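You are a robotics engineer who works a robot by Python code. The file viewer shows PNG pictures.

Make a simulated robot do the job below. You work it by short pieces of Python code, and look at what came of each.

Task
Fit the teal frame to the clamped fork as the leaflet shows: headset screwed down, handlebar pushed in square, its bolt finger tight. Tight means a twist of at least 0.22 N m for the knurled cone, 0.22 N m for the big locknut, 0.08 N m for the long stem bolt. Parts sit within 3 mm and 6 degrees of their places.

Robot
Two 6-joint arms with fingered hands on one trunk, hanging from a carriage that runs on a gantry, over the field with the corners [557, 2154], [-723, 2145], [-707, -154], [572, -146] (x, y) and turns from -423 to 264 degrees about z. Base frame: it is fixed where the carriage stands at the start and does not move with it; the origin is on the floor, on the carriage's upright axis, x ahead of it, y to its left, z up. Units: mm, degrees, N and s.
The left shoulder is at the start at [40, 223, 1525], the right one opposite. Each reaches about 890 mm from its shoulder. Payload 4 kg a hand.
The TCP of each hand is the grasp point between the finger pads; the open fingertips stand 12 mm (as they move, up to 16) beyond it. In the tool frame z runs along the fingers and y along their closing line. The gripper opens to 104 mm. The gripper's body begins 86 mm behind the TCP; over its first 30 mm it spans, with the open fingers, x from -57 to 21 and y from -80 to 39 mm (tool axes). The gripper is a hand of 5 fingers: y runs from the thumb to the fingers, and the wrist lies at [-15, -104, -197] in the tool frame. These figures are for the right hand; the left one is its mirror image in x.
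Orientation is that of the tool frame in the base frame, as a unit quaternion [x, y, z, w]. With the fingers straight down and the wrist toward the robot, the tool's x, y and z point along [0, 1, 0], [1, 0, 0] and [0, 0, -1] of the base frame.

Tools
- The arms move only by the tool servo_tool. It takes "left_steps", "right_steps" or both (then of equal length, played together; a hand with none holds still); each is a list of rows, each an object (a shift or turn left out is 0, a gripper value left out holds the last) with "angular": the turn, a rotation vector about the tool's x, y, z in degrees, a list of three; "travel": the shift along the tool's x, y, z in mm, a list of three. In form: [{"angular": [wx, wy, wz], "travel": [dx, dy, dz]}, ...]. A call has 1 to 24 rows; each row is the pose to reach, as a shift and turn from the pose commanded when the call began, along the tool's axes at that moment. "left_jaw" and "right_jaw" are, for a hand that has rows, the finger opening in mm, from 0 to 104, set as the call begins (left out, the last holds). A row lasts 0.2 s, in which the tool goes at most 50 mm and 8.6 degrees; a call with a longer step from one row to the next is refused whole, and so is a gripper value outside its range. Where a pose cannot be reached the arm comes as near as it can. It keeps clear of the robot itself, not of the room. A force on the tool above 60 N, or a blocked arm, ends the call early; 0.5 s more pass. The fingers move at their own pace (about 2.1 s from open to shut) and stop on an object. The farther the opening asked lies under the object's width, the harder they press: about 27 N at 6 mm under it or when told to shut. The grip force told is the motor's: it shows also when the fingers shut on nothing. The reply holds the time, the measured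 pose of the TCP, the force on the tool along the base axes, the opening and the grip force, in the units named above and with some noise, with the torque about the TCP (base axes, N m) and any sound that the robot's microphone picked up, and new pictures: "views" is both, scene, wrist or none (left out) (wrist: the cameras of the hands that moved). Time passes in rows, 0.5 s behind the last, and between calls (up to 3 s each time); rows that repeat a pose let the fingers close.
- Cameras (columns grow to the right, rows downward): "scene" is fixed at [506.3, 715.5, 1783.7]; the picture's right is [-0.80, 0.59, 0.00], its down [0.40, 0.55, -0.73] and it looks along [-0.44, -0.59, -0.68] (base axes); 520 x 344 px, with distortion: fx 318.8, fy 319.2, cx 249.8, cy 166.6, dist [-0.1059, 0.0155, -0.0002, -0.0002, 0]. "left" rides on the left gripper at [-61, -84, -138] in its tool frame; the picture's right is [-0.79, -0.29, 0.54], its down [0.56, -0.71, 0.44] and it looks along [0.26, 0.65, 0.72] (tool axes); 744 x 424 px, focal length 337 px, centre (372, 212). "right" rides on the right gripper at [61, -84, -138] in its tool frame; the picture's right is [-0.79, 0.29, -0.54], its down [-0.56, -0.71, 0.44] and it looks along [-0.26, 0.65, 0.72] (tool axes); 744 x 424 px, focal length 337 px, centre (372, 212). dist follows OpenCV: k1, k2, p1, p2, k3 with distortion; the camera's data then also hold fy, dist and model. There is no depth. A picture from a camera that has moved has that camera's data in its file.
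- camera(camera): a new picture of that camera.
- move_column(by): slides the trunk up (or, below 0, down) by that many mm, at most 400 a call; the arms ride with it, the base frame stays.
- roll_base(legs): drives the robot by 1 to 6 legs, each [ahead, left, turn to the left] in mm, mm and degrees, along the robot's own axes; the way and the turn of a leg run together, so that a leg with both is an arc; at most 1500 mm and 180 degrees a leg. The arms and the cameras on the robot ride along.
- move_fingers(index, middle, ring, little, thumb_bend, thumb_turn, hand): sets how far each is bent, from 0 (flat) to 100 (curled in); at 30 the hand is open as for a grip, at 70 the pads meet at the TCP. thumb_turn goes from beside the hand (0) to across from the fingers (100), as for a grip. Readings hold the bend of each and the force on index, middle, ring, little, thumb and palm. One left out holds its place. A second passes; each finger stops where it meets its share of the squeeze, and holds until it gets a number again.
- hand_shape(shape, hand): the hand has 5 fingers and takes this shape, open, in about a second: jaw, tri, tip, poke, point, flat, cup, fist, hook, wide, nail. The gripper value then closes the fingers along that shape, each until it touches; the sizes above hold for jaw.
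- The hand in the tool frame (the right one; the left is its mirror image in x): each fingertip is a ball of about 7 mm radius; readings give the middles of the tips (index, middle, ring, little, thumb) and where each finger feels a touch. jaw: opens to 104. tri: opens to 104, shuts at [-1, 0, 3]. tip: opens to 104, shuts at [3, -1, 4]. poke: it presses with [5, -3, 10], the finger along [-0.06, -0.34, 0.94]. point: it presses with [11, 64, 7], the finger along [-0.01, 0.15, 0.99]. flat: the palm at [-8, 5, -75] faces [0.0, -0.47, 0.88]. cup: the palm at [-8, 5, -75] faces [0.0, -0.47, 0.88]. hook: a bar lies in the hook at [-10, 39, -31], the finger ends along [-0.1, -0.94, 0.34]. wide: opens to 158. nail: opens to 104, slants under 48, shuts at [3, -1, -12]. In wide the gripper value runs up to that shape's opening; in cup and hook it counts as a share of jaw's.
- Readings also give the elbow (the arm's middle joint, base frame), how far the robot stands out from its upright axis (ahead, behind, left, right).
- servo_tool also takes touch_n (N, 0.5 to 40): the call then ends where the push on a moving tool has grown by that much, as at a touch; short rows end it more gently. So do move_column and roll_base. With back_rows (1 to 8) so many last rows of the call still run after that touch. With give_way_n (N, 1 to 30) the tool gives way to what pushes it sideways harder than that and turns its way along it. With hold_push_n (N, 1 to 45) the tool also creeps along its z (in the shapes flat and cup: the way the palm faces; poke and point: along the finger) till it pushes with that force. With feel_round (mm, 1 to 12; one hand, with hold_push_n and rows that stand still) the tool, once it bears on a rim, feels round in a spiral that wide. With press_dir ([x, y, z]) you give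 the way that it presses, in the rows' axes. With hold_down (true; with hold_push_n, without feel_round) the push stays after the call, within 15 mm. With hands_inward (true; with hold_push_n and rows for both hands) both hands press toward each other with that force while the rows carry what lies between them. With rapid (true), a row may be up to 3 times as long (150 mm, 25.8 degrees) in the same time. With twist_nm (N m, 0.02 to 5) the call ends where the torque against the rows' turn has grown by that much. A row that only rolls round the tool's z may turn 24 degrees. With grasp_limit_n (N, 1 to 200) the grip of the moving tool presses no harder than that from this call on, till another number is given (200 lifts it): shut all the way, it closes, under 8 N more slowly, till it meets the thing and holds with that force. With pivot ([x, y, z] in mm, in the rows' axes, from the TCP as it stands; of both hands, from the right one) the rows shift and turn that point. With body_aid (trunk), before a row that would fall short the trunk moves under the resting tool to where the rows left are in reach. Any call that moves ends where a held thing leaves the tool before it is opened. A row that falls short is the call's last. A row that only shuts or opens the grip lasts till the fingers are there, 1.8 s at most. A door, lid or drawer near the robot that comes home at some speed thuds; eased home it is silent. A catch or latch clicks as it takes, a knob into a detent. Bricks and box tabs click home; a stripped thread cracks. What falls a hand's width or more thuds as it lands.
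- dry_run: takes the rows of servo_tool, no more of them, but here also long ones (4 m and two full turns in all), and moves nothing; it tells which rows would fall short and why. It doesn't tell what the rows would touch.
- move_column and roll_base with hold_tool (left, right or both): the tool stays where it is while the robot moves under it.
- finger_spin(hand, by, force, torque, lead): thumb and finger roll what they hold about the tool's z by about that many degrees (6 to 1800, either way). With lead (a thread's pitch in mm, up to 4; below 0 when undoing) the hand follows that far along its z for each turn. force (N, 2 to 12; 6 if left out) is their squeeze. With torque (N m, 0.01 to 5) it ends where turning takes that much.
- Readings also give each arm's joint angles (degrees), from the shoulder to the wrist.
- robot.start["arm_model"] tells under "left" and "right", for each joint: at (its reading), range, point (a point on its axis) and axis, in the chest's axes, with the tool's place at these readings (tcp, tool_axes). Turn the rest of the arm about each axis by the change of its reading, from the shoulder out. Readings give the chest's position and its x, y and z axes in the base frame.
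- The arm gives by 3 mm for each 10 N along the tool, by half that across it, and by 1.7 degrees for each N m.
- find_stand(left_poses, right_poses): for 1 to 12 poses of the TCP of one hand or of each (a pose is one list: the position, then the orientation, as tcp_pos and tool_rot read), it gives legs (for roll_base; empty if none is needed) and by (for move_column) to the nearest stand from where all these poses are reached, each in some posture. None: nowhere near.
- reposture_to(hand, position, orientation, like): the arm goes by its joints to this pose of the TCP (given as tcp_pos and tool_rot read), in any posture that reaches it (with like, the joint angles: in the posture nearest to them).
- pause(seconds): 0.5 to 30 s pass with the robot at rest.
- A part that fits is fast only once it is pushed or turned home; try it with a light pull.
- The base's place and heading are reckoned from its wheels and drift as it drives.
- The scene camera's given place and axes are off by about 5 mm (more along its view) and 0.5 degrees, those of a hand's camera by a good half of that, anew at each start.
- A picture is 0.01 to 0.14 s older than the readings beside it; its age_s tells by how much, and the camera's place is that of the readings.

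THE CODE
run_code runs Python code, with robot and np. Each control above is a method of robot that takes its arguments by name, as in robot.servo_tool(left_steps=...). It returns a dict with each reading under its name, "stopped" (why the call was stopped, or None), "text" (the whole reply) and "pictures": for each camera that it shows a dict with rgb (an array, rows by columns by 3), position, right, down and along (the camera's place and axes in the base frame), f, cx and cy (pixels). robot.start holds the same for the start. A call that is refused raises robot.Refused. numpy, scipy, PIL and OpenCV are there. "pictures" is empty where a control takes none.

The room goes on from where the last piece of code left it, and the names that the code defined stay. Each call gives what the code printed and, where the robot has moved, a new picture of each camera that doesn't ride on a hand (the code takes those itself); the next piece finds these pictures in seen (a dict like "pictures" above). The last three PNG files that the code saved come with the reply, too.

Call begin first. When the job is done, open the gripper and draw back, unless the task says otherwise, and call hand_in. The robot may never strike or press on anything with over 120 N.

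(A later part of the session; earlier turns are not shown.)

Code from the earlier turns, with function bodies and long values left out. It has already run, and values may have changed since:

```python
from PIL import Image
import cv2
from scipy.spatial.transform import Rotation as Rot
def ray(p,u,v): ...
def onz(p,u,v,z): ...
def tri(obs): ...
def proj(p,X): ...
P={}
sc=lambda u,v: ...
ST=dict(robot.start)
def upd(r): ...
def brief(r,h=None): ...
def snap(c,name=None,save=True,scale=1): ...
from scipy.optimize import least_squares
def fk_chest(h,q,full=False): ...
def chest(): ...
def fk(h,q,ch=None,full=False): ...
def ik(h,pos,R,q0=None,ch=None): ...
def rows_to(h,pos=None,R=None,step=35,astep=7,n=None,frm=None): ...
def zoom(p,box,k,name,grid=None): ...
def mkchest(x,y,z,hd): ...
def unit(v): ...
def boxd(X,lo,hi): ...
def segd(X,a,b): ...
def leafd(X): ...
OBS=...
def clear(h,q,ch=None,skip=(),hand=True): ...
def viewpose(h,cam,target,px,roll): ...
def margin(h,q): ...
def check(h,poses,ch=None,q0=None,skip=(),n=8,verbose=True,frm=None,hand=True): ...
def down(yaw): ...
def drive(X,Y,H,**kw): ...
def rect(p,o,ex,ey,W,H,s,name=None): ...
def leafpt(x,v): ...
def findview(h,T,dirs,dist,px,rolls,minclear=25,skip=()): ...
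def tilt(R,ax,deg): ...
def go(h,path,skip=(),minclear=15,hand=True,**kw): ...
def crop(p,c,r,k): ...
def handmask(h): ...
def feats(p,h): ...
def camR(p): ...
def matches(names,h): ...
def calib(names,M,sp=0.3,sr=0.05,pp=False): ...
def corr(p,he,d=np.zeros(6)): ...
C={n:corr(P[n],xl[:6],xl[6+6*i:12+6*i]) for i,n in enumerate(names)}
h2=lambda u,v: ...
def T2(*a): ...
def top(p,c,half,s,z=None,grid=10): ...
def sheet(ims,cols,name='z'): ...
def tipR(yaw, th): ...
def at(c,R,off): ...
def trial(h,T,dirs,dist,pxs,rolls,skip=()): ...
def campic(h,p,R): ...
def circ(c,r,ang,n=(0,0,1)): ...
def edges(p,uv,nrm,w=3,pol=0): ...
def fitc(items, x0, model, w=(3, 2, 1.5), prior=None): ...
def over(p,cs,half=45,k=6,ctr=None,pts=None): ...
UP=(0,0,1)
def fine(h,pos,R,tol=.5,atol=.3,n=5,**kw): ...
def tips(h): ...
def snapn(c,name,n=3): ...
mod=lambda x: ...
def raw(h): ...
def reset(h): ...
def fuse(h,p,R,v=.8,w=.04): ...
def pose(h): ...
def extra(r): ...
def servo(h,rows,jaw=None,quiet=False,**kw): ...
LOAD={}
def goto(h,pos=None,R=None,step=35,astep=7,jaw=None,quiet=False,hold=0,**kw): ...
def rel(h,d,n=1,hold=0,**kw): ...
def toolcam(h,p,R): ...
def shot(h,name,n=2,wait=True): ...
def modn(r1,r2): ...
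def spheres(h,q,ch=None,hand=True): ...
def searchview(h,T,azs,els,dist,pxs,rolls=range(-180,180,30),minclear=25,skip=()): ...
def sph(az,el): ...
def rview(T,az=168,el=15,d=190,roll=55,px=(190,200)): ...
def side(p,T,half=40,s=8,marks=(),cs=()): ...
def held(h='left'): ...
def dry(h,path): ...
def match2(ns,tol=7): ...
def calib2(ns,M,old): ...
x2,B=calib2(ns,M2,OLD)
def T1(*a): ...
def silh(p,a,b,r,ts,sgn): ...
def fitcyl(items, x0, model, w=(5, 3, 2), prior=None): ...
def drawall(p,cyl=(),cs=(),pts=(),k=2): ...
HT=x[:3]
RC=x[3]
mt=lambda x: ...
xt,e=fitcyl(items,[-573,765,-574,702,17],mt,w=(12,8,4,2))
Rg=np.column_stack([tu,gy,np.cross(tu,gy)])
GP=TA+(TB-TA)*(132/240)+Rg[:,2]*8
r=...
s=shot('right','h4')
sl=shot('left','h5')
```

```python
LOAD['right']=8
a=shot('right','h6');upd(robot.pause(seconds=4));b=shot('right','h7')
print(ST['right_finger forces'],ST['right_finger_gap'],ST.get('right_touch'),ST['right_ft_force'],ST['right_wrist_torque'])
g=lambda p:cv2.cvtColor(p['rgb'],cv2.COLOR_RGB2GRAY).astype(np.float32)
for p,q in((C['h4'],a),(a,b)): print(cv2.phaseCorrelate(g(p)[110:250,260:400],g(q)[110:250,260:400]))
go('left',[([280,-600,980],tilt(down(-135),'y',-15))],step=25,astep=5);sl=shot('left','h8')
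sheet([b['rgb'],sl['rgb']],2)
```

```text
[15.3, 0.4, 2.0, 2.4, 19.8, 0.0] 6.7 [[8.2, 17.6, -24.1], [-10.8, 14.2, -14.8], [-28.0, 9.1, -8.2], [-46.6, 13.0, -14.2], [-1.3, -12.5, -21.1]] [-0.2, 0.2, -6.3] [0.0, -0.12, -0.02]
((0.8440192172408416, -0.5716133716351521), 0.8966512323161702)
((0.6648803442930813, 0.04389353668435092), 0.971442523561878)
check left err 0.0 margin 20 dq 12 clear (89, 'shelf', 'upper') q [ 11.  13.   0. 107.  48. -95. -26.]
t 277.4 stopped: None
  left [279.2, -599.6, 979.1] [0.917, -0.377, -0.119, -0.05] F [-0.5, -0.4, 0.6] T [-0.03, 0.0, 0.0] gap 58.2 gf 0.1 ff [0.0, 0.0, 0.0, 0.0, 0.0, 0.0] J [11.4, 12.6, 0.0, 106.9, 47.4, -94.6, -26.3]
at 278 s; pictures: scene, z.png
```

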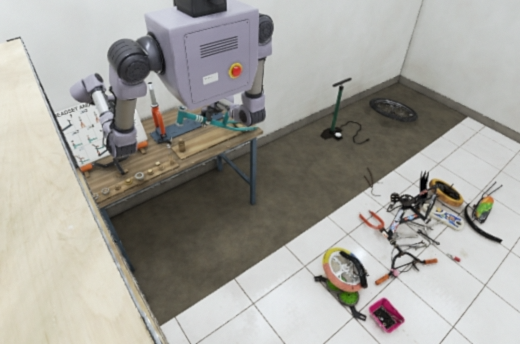

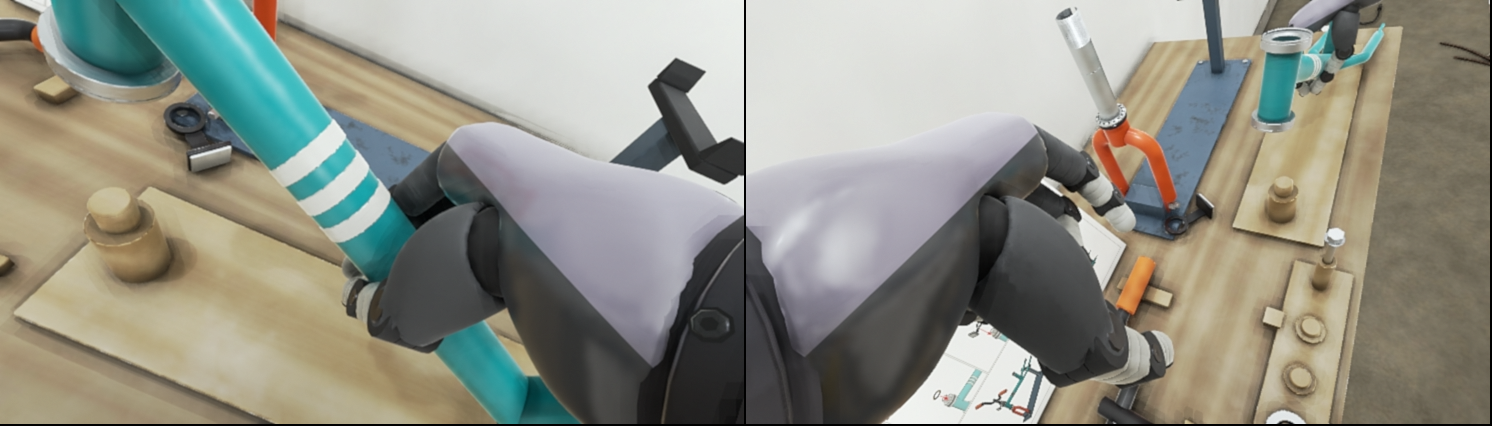

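```python
r=rel('right',[0,0,60],12,hold=4);print(r['right_mean force'],r.get('right_touch'))
sr=shot('right','h9');sl=shot('left','h10',wait=False)
# frame model in its own axes: origin at bottom centre of head tube, x forward, z along head tube
FM=dict(top=np.array([0,0,93.5]),ta=np.array([-21,0,53.8]),tb=np.array([-261,0,-25.1]))
def fpose(x): return x[:3],Rot.from_euler('ZYX',[x[5],x[4],x[3]],degrees=True).as_matrix()
def fcyl(x):
    o,R=fpose(x);return [(o+R@[0,0,10],o+R@[0,0,83],17.7),(o+R@FM['ta'],o+R@FM['tb'],15.2)]
def fcirc(x):
    o,R=fpose(x);n=R[:,2];return [(o,23.3,n),(o+9*n,23.3,n),(o+93.5*n,23.3,n)]
print(tri([(sl,*(1273-746+0,0)),(sr,100,40)]))
sheet([drawall(sr,k=2)[:600,:1000],drawall(sl,k=2)[:600,500:]],2)
```

```text
t 281.6 stopped: None
  right [-130.1, -575.0, 830.9] [0.988, 0.004, 0.157, -0.002] F [0.7, 0.5, -6.8] T [0.04, -0.24, -0.01] gap 3.3 gf 26.9 ff [8.9, 0.0, 3.9, 2.2, 12.1, 0.0] J [-7.0, -2.1, 0.0, 98.7, 16.0, -54.9, 0.2]
   est [-129.24 -574.01  831.29]
[0.04, 0.19, -7.17] [[8.5, 17.4, -38.8], None, [-28.0, 8.0, -6.7], [-46.1, 12.6, -12.7], [-0.6, -11.9, -26.0]]
(array([ -27.28, -584.36,  933.29]), [25.0, 25.0])
at 282 s; pictures: scene
```

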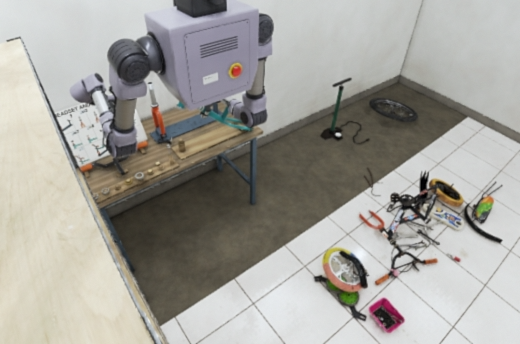

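```python
sheet([sr['rgb'],sl['rgb']],2)
im=Image.fromarray(seen['scene']['rgb']).crop((140,70,300,170)).resize((1120,700),Image.LANCZOS);im.save('sc.png')
print(ST['right_fingertips'],ST['right_bend'])
```

```text
[[6.2, 3.6, 3.6], [-10.8, 0.4, -0.3], [-27.3, 8.8, -1.2], [-47.0, 17.6, -14.1], [0.8, -4.7, 0.7]] [71.0, 73.0, 70.0, 64.0, 68.0, 100.0]
at 282 s; pictures: z.png, sc.png
```

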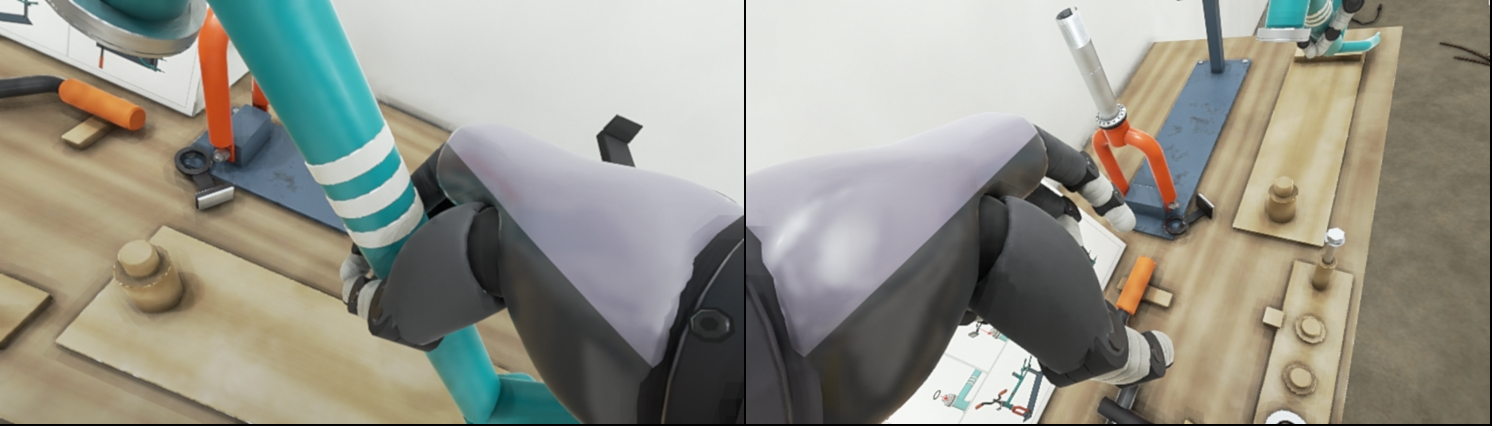

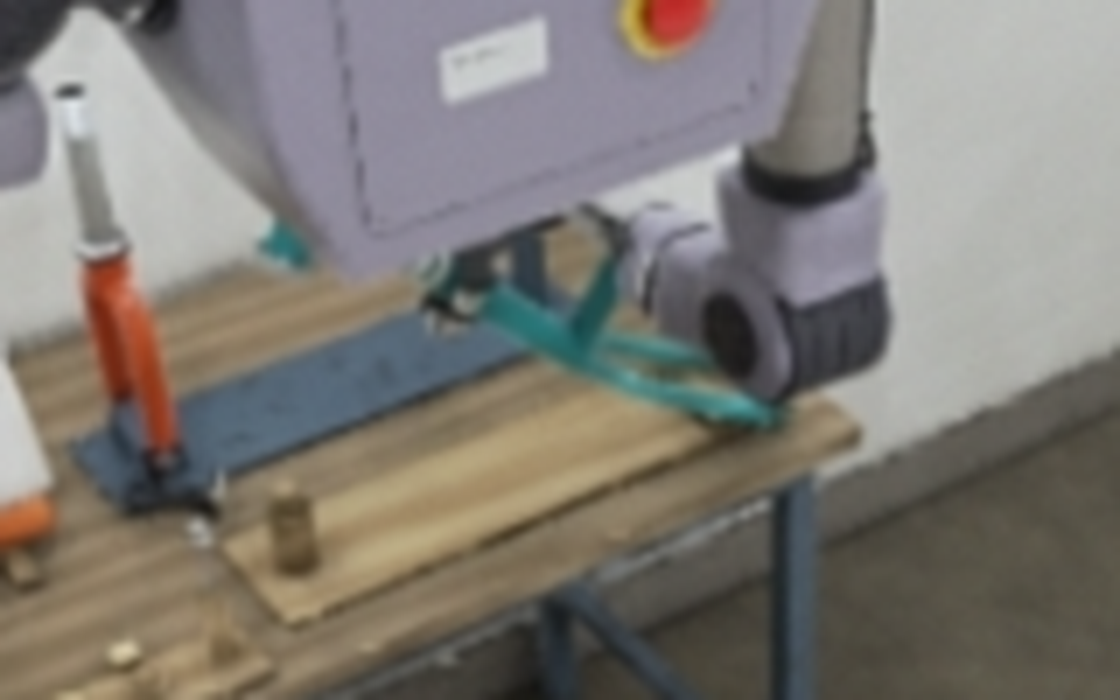

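```python
for k in range(3):
    r=rel('right',[0,0,-25],6,hold=3,quiet=True)
    print(r['right_mean force'],r['right_wrist_torque'],r['right_finger forces'],r['right_finger_gap'],r.get('right_touch'))
sr=shot('right','h9');sl=shot('left','h10',wait=False)
sheet([sr['rgb'],sl['rgb']],2)
```

```text
[0.54, 0.17, -5.99] [0.13, 0.01, -0.08] [13.0, 0.0, 0.4, 1.6, 14.4, 0.1] 1.9 [[8.8, 17.9, -37.7], None, [-29.5, 7.2, -9.7], [-45.7, 11.7, -15.5], [-0.6, -11.9, -26.8]]
[0.53, 0.29, -6.0] [0.19, -0.02, -0.21] [15.2, 0.0, 0.3, 0.1, 15.8, 0.0] 1.3 [[9.0, 17.3, -37.5], None, None, None, [-1.6, -11.5, -27.2]]
[0.89, 0.23, -6.0] [0.18, 0.04, -0.1] [12.6, 0.0, 0.0, 0.1, 12.3, 0.1] 1.4 [[8.7, 18.7, -36.7], None, None, None, [-2.0, -12.1, -29.1]]
at 289 s; pictures: scene, z.png
```

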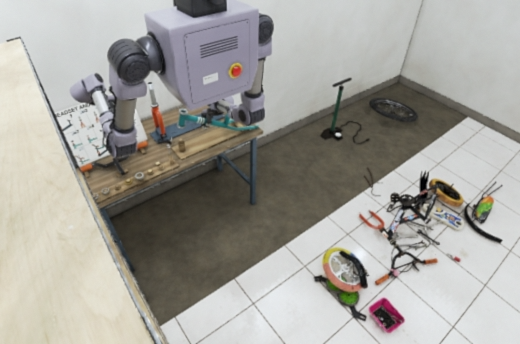

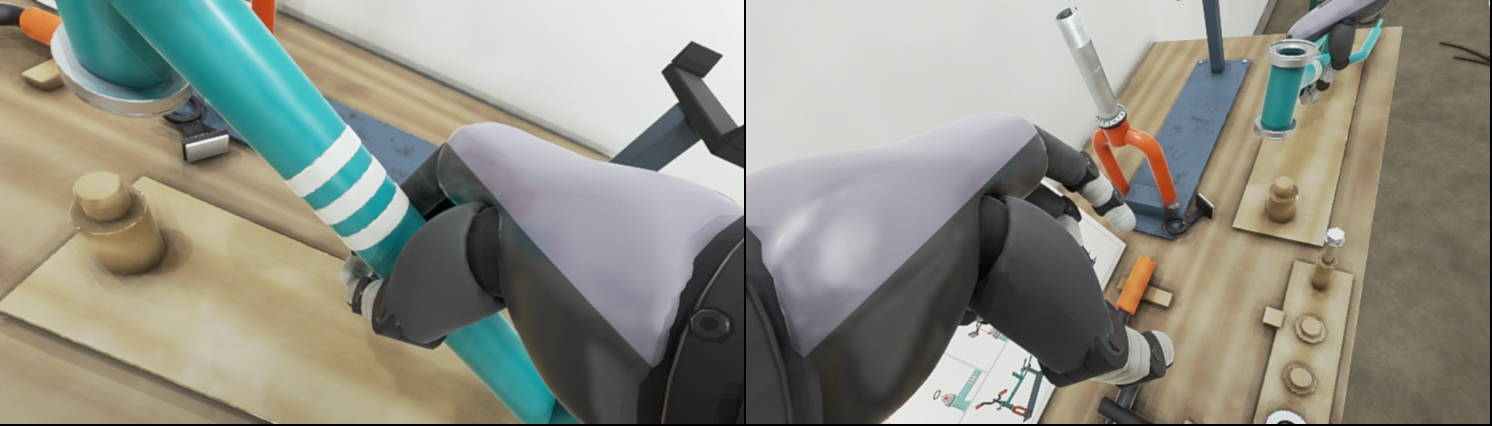

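```python
def fitboth(citems,litems,x0,mc,ml,w=(6,3,2,1.5),prior=None):
    x=np.array(x0,float)
    for ww in w:
        o1=[];o2=[];cs=mc(x);ls=ml(x)
        for p,ci,ang,pol in citems:
            c,r,n=cs[ci];ang=np.array(ang,float)
            uv=proj(p,circ(c,r,ang,n));t=proj(p,circ(c,r,ang+.5,n))-uv;t/=np.linalg.norm(t,axis=1)[:,None]
            nr=np.c_[t[:,1],-t[:,0]];nr*=np.sign(np.sum(nr*(uv-proj(p,c)),1))[:,None]
            e,ok=edges(p,uv,nr,ww,pol);o1.append((p,ci,ang[ok],e[ok],nr[ok]))
        for p,ci,ts,sg in litems:
            a,b,r=ls[ci];ts=np.array(ts,float)
            uv=proj(p,silh(p,a,b,r,ts,sg));t=unit(uv[-1]-uv[0]);nr=np.tile([t[1],-t[0]],(len(ts),1))
            e,ok=edges(p,uv,nr,ww);o2.append((p,ci,ts[ok],sg,e[ok],nr[ok]))
        def res(x):
            cs=mc(x);ls=ml(x)
            o=[np.sum((proj(p,circ(cs[ci][0],cs[ci][1],a,cs[ci][2]))-e)*nr,1) for p,ci,a,e,nr in o1 if len(a)]
            o+=[np.sum((proj(p,silh(p,*ls[ci],ts,sg))-e)*nr,1) for p,ci,ts,sg,e,nr in o2 if len(ts)]
            if prior is not None: o.append((x-np.array(x0))/np.array(prior)*.5)
            return np.concatenate(o)
        s=least_squares(res,x,loss='cauchy',f_scale=max(.5,ww/4));x=s.x
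    return x,float(np.median(np.abs(s.fun)))
def facing(p,c,half=80,step=4,opp=False):
    d=p['position']-c;a=np.degrees(np.arctan2(d[1],d[0]))+(180 if opp else 0);return np.arange(a-half,a+half,step)
o,_=tri([(sl,529,127),(sr,122,62)]);print(o,_)
def rough(x):
    oo,R=fpose(x);return np.r_[proj(sl,oo)[0]-[529,128],proj(sl,oo+R@FM['top'])[0]-[546,50],proj(sr,oo)[0]-[122,64],(proj(sr,silh(sr,*fcyl(x)[1],np.linspace(0,1,200),1))-[362,143]).__pow__(2).sum(1).min()**.5*0,
      np.min(np.linalg.norm(proj(sr,oo+R@FM['ta']+np.linspace(0,1,300)[:,None]*(R@(FM['tb']-FM['ta'])))-[330,172],axis=1)),np.min(np.linalg.norm(proj(sr,oo+R@FM['ta']+np.linspace(0,1,300)[:,None]*(R@(FM['tb']-FM['ta'])))-[505,365],axis=1))]
xf=least_squares(rough,[*o,-3,-15,0]).x;print(xf)
def fitframe(xf,sl,sr,w=(6,3,2,1.5)):
    ci=[(sl,0,facing(sl,xf[:3]),0),(sl,2,facing(sl,xf[:3],opp=True),0),(sr,0,facing(sr,xf[:3],70),0)]
    li=[(sl,0,np.linspace(.1,.8,20),1),(sl,0,np.linspace(.1,.8,20),-1),(sr,1,np.linspace(.1,.4,25),1),(sr,1,np.linspace(.15,.42,25),-1),(sr,1,np.linspace(.72,.9,10),1),(sr,1,np.linspace(.72,.9,10),-1)]
    return fitboth(ci,li,xf,fcirc,fcyl,w)
xf,e=fitframe(xf,sl,sr);print(xf,e)
sheet([drawall(sr,fcyl(xf),fcirc(xf),k=1),drawall(sl,fcyl(xf),fcirc(xf),k=3)[:424,1200:1944]],2)
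```

```text
[  -2.66 -590.12  816.23] [0.7, 0.7]
[  -2.38 -589.44  815.23   -4.4    -7.46  -12.1 ]
[   0.21 -592.24  815.79   -7.73  -14.16   -6.8 ] 0.48400798873527945
at 289 s; pictures: z.png
```

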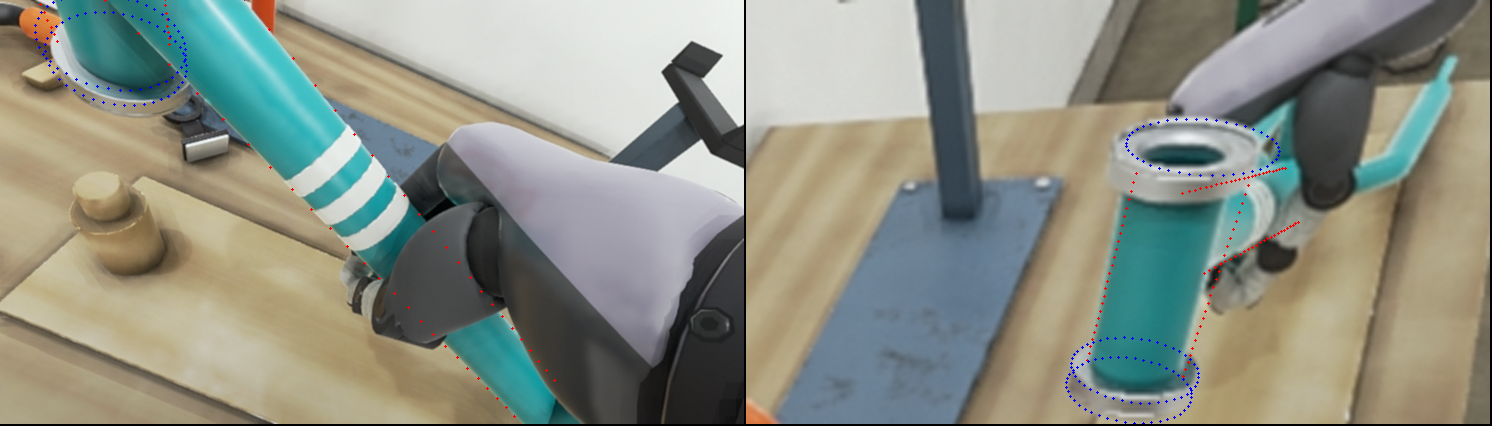

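```python
OBS['frame']=lambda X:np.minimum(segd(X,[0,-590,800],[-25,-585,900])-26,segd(X,[0,-590,860],[-400,-560,690])-20)
V=searchview('left',[-100,-575,790],(20,35),(10,25),330,[(560,200)],rolls=range(-90,91,30),minclear=30)
```

```text
0 20 10 (560, 200) 0 [ 102. -595.  804.] [  10.    3.    0.   53.  104.  -61. -102.] (44, 'bolt', 'f4')
1 20 10 (560, 200) 30 [  93. -595.  850.] [   5.    2.    0.   68.  103.  -65. -122.] (39, 'frame', 'f0')
2 20 10 (560, 200) 60 [  78. -573.  888.] [  -1.    1.    0.   80.   99.  -71. -145.] (42, 'frame', 'f0')
3 20 10 (560, 200) 90 [  61. -535.  908.] [ -4.  -3.   0.  63. -83.  79. -14.] (56, 'frame', 'f0')
4 20 25 (560, 200) 0 [  92. -599.  851.] [  2.  -1.   0.  61. -95.  52.  84.] (41, 'frame', 'f0')
5 20 25 (560, 200) 30 [  73. -602.  893.] [  1.  -3.   0.  68. -96.  59.  59.] (34, 'frame', 'f0')
6 20 25 (560, 200) 90 [  26. -548.  947.] [  -6.   -7.    0.   83. -106.   74.   10.] (41, 'frame', 'f0')
7 35 10 (560, 200) 60 [  72. -527.  888.] [ -16.   -4.    0.   94.   99.  -57. -149.] (44, 'bolt', 'f4')
8 35 10 (560, 200) 90 [  45. -495.  908.] [-19. -10.   0.  75. -80.  66. -20.] (74, 'frame', 'f0')
9 35 25 (560, 200) 30 [  74. -557.  893.] [-14.  -8.   0.  82. -95.  44.  58.] (37, 'frame', 'f0')
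10 35 25 (560, 200) 60 [  46. -545.  928.] [ -16.  -12.    0.   88. -102.   53.   34.] (33, 'frame', 'f0')
11 35 25 (560, 200) 90 [  15. -516.  947.] [ -20.  -15.    0.   93. -109.   60.    7.] (58, 'frame', 'f0')
at 289 s; pictures: none, as the robot has not moved
```

```python
go('left',[([215,-590,900],tilt(down(-140),'y',-28))],step=20,astep=4);sl=shot('left','h11');sr=shot('right','h12',wait=False)
zoom(sl,(400,0,744,260),4,'z',20);zoom(sr,(0,0,600,424),2,'z2',40)
```

```text
check left err 0.0 margin 21 dq 11 clear (116, 'shelf', 'upper') q [ 15.   5.   0.  87.  49. -93. -35.]
t 290.5 stopped: None
  left [213.3, -589.0, 899.5] [0.879, -0.411, -0.22, -0.106] F [0.5, -0.4, 1.1] T [0.03, 0.03, 0.03] gap 58.2 gf 0.1 ff [0.0, 0.0, 0.0, 0.0, 0.0, 0.0] J [15.0, 4.3, 0.0, 86.7, 49.0, -93.5, -35.0]
at 291 s; pictures: scene, z.png, z2.png
```

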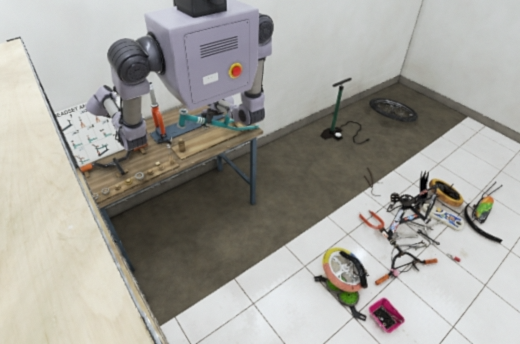

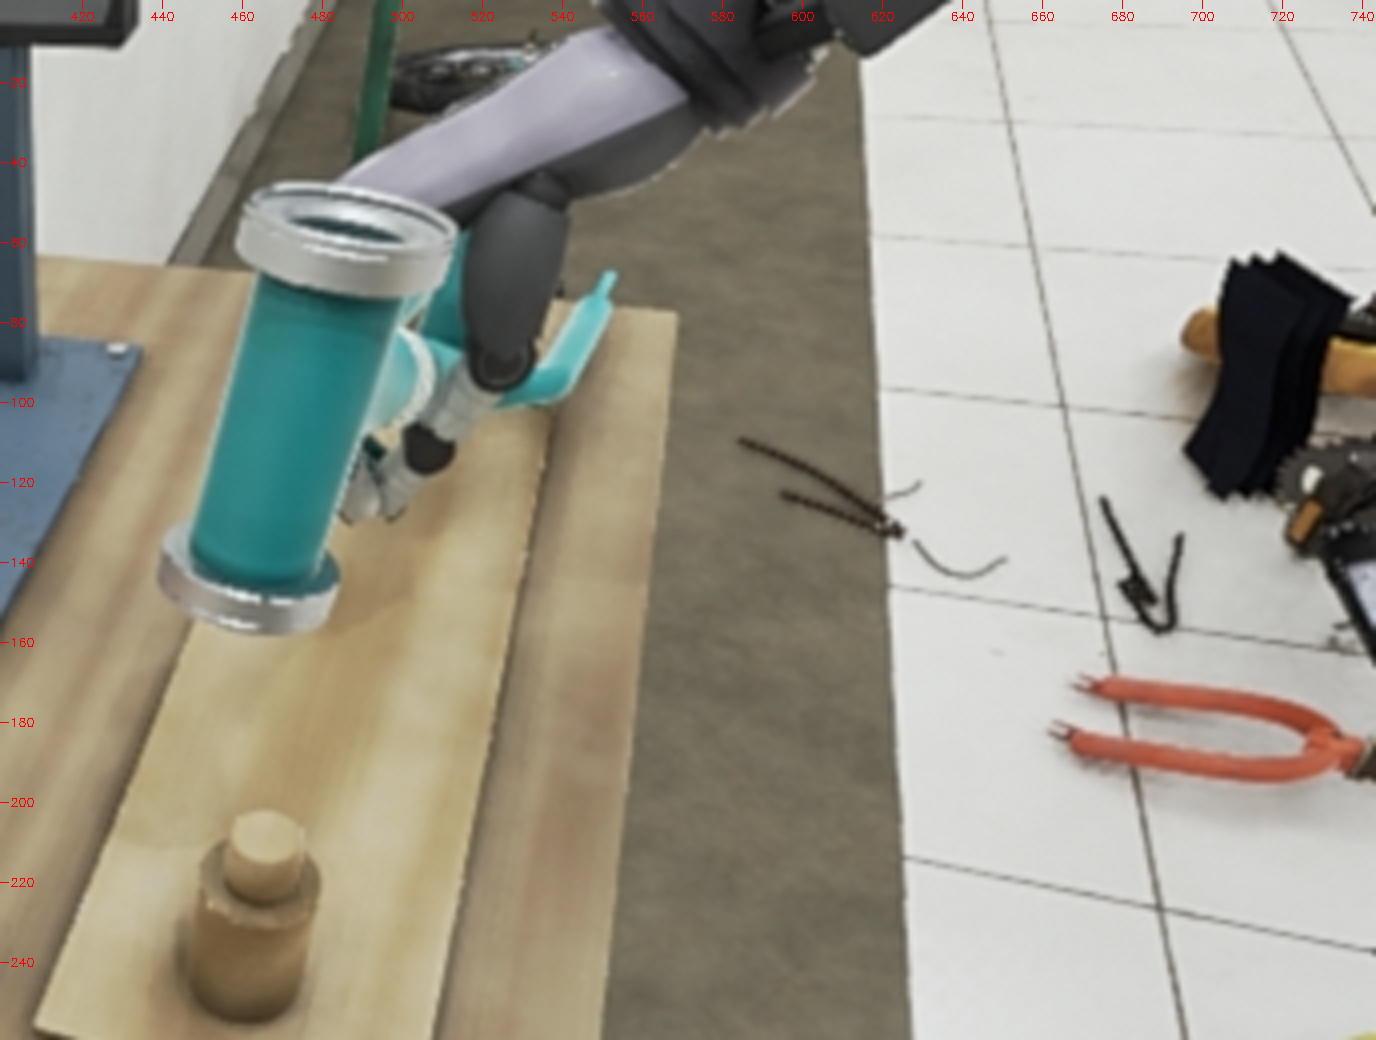

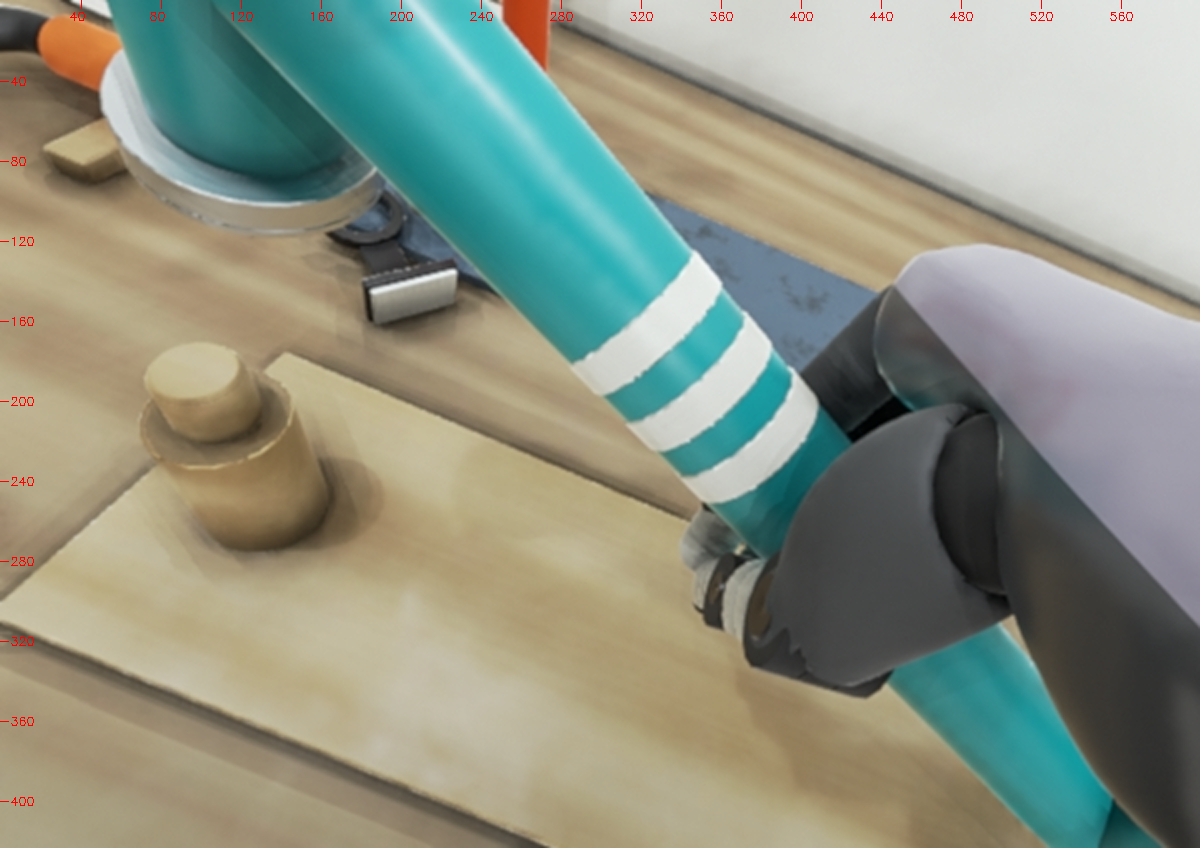

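```python
def ptsfit(obs,x0):
    def f(x):
        o,R=fpose(x);return np.concatenate([proj(p,o+R@np.array(X,float))[0]-uv for p,X,uv in obs])
    s=least_squares(f,x0);return s.x,s.fun.round(1)
xf,e=ptsfit([(sl,[0,0,93.5],(486.5,55)),(sl,[0,0,9],(461.5,140)),(sl,[-318,44,-22],(536,96)),(sr,[0,0,9],(122,53)),(sr,[-101,0,27.5],(350,191))],xf);print(xf,e)
xf,e=fitframe(xf,sl,sr,(4,3,2,1.5));print(xf,e)
o,R=fpose(xf);print('stays',o+R@[-318,43,-22],o+R@[-318,-43,-22],o+R@[-380,43,-20],o+R@[-380,-43,-20])
print('pin',tri([(sl,466,209),(sr,97,187),(C['h4'],113,206),(C['h10'],537,184)]))
sheet([drawall(sr,fcyl(xf),fcirc(xf),k=1),drawall(sl,fcyl(xf),fcirc(xf),[o+R@[-318,43,-22]],k=3)[80:504,1150:1894]],2)
```

```text
[  -1.98 -590.42  810.99   -2.75  -15.52   -4.66] [ 0.6 -1.8  3.7  0.2  0.8  1.3  1.8  1.4 -2.  -2.6]
[  -3.44 -594.02  810.4    -7.68  -13.17   -7.21] 0.27968436220804227
stays [-299.43 -516.6   711.12] [-312.72 -600.83  722.3 ] [-359.73 -508.71  698.92] [-373.02 -592.94  710.11]
pin (array([  20.2 , -573.24,  740.27]), [1.9, 1.5, 1.0, 0.2])
at 291 s; pictures: z.png
```

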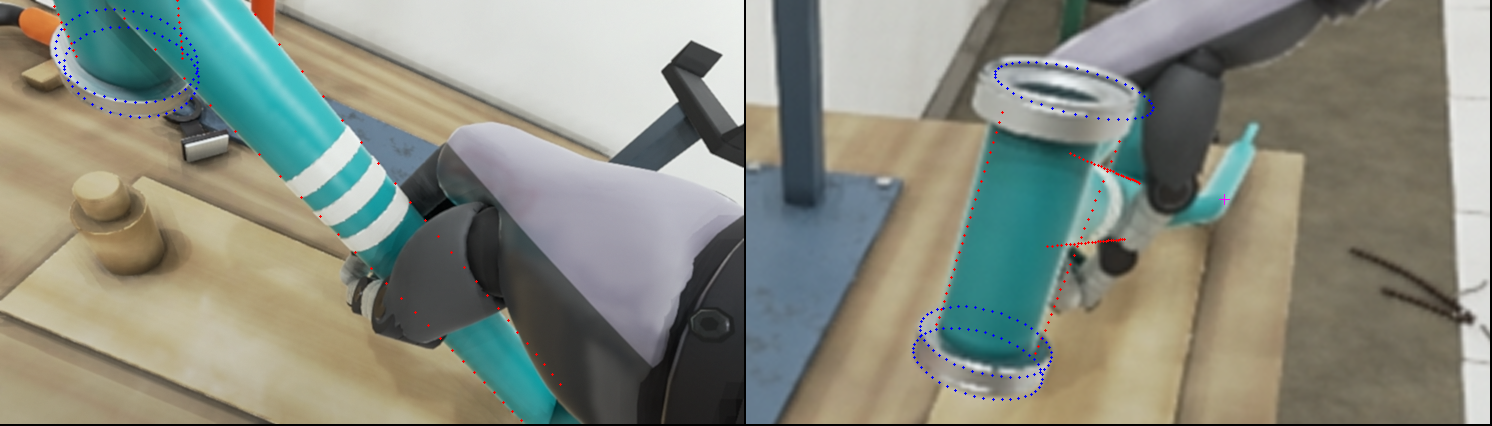

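```python
a=top(B['f3'],[-350,-575,690],100,3.5);b=crop(B['f3'],(260,350),70,5);c=crop(B['f6'],(395,385),50,7);d=crop(P['r4'] if False else B['f7'],(370,320),50,7)
sheet([a,b,c,d],2)
```

```text
at 291 s; pictures: z.png
```

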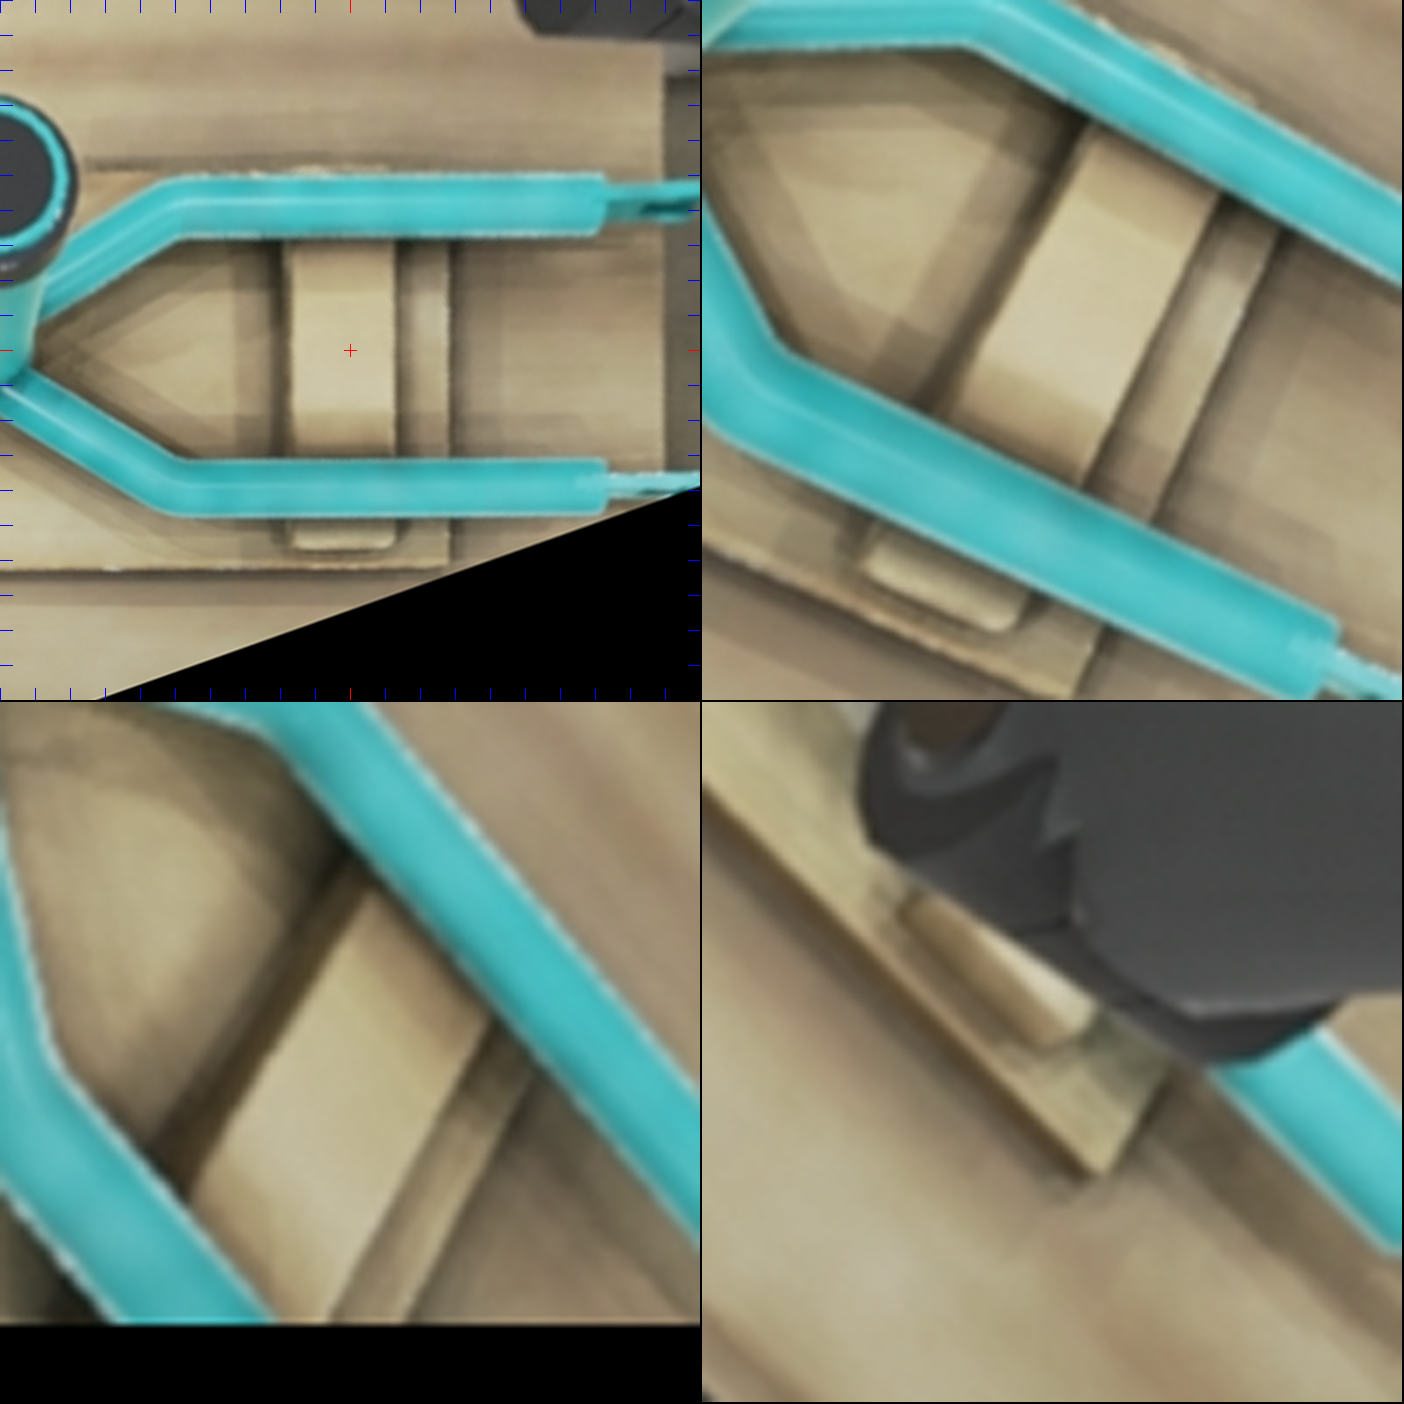

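```python
r=rel('right',[6,10,-36],14,hold=3);print(r['right_mean force'],r.get('right_touch'))
sr=shot('right','h13');sl=shot('left','h14',wait=False)
PIN=np.array([20.6,-573.5,740.])
a=side(sl,PIN+[0,0,40],70,5,marks=[PIN]);b=side(sr,PIN+[0,0,20],50,7,marks=[PIN])
sheet([a,b],2)
```

```text
t 294.4 stopped: None
  right [-123.1, -565.4, 722.8] [0.988, 0.004, 0.156, 0.001] F [0.4, 0.3, -7.1] T [0.05, -0.02, -0.04] gap 0.9 gf 26.6 ff [11.2, 0.0, 0.0, 0.0, 12.0, 0.0] J [-3.2, -2.1, 0.0, 74.8, 22.3, -35.4, -8.9]
   est [-123.45 -564.75  720.88]
[0.35, -0.05, -5.84] [[9.2, 17.5, -36.8], None, None, None, [-1.2, -13.0, -30.9]]
at 295 s; pictures: scene, z.png
```

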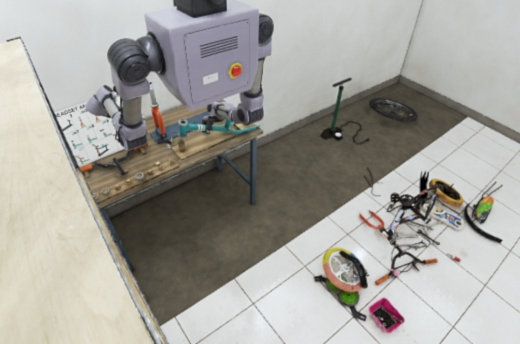

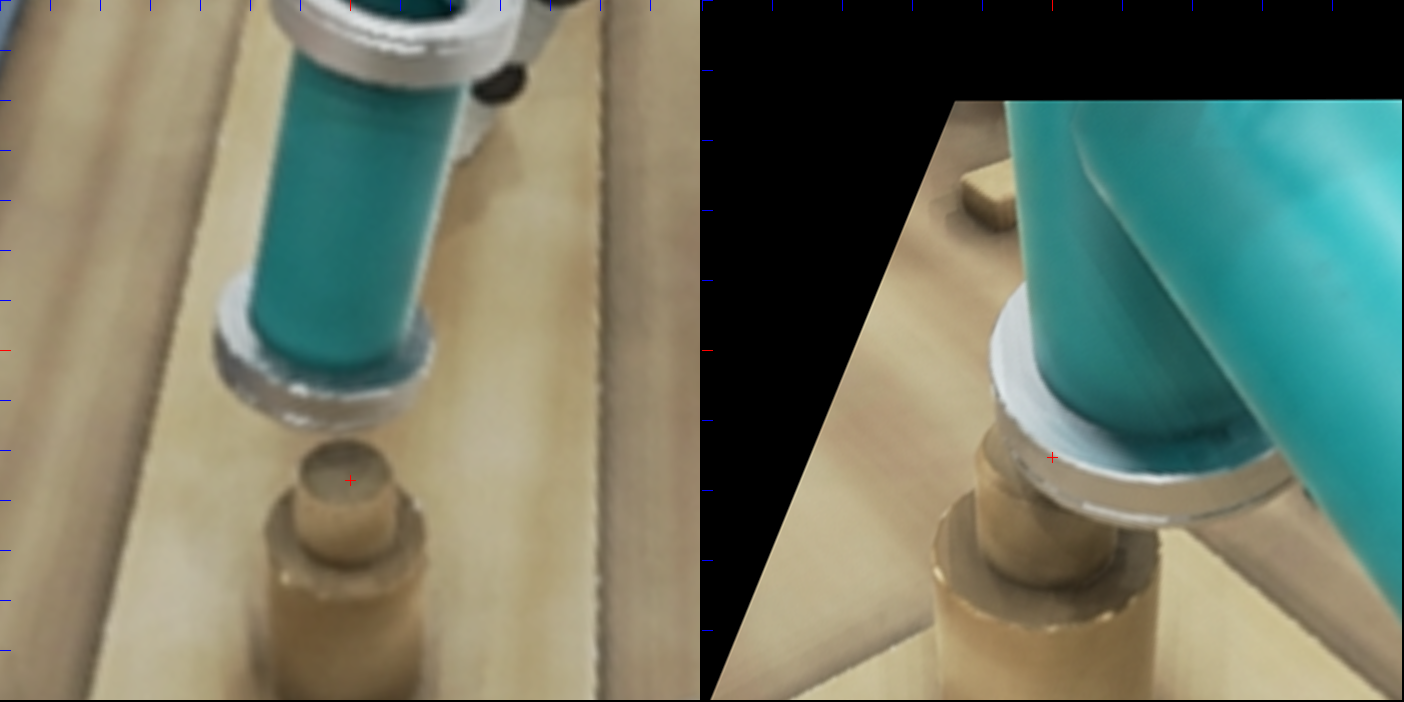

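```python
def sidepx(p,T,half,s,u,v):
    T=np.array(T,float);d=T-p['position'];dh=unit([d[0],d[1],0]);ex=np.cross(dh,[0,0,1.]);dd=unit(d);ey=np.cross(dd,ex)
    return proj(p,T+(u/s-half)*ex+(v/s-half)*ey)[0]
print(tri([(sl,*sidepx(sl,PIN+[0,0,40],70,5,323,362)),(sr,*sidepx(sr,PIN+[0,0,20],50,7,1152-702,425))]))
def rotabout(h,c,axis,deg,d=(0,0,0)):
    p0,R0=pose(h);Q=Rot.from_rotvec(unit(axis)*np.radians(deg)).as_matrix();c=np.array(c,float)
    return c+Q@(p0-c)+np.array(d,float),Q@R0
p0,R0=pose('right');gc=p0+R0@[5,2,-33]
r=goto('right',*rotabout('right',gc,[1,0,.3],6,[13,3,0]),step=2,astep=1,hold=3);print(r['right_mean force'],r.get('right_touch'))
sr=shot('right','h13');sl=shot('left','h14',wait=False)
a=side(sl,PIN+[0,0,40],70,5,marks=[PIN]);b=side(sr,PIN+[0,0,20],50,7,marks=[PIN])
sheet([a,b],2)
```

```text
(array([   2.76, -579.68,  756.1 ]), [1.9, 1.9])
t 297.3 stopped: None
  right [-110.3, -557.8, 722.0] [0.986, 0.011, 0.158, -0.053] F [-0.5, 0.6, -6.8] T [-0.04, -0.07, -0.13] gap 0.9 gf 26.9 ff [7.4, 0.0, 0.0, 0.0, 9.6, 0.0] J [-1.4, -3.5, 0.0, 74.4, 18.6, -42.7, -6.3]
   est [-110.42 -558.03  721.33]
[-0.9, 0.33, -6.22] [[9.5, 16.9, -36.7], None, None, None, [-1.3, -12.5, -30.7]]
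at 298 s; pictures: scene, z.png
```

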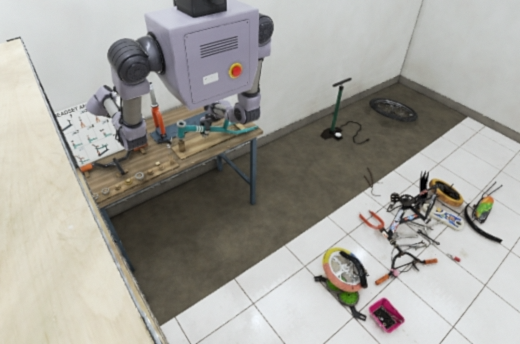

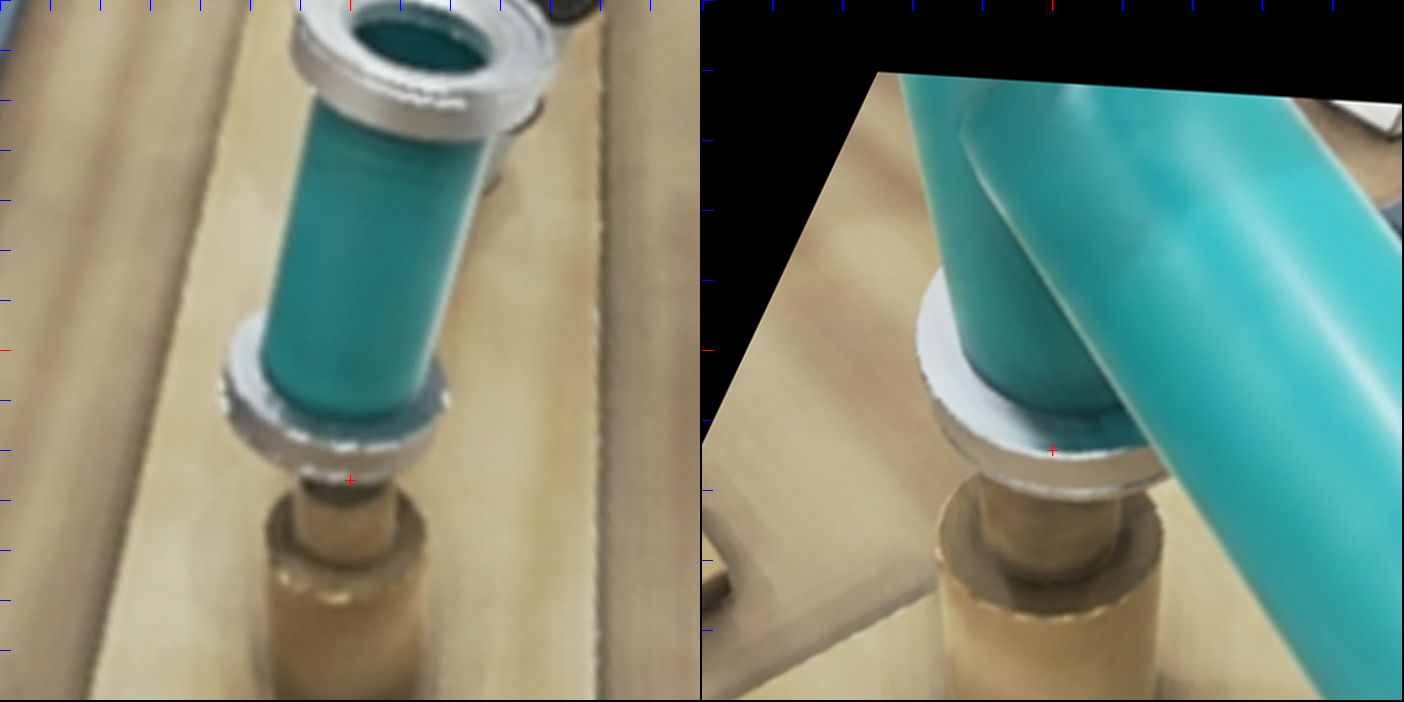

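```python
rel('right',[2,1.5,0],2,quiet=True)
for k in range(9):
    r=rel('right',[.2,0,-3],2,hold=3,quiet=True)
    print(pose('right')[0],r['right_mean force'],r['right_wrist_torque'],r['right_finger forces'])
    if r['right_mean force'][2]>-2.5: break
sr=shot('right','h13');sl=shot('left','h14',wait=False)
a=side(sl,PIN+[0,0,40],70,5,marks=[PIN]);b=side(sr,PIN+[0,0,20],50,7,marks=[PIN])
sheet([a,b],2)
```

```text
[-107.72 -556.65  718.53] [-0.1, 0.56, -6.15] [-0.03, -0.11, -0.04] [7.4, 0.0, 0.0, 0.0, 9.4, 0.0]
[-107.68 -556.69  715.69] [0.71, 0.08, -6.14] [-0.03, -0.03, -0.1] [7.1, 0.0, 0.0, 0.1, 9.5, 0.0]
[-107.54 -556.87  712.86] [-0.21, 0.12, -6.31] [-0.04, -0.06, -0.07] [7.1, 0.0, 0.0, 0.0, 9.2, 0.0]
[-107.14 -556.84  709.88] [0.03, 0.55, -5.94] [-0.07, -0.04, -0.11] [7.1, 0.0, 0.1, 0.1, 9.4, 0.1]
[-106.89 -556.79  706.94] [0.74, 0.61, -5.93] [-0.04, -0.06, -0.06] [7.4, 0.1, 0.0, 0.0, 9.7, 0.0]
[-106.51 -556.87  703.92] [1.03, 0.89, -5.6] [0.0, -0.01, -0.1] [7.5, 0.0, 0.0, 0.0, 9.3, 0.0]
[-106.27 -556.89  700.98] [0.68, 0.41, -5.78] [-0.02, -0.05, -0.03] [7.7, 0.0, 0.1, 0.1, 9.0, 0.0]
[-106.14 -556.92  697.98] [0.59, 1.27, -4.29] [-0.02, 0.01, -0.07] [7.4, 0.0, 0.1, 0.0, 8.9, 0.0]
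[-106.07 -556.9   695.38] [0.84, 2.39, 0.74] [-0.1, 0.07, -0.08] [3.5, 0.1, 0.0, 0.0, 5.7, 0.0]
at 309 s; pictures: scene, z.png
```

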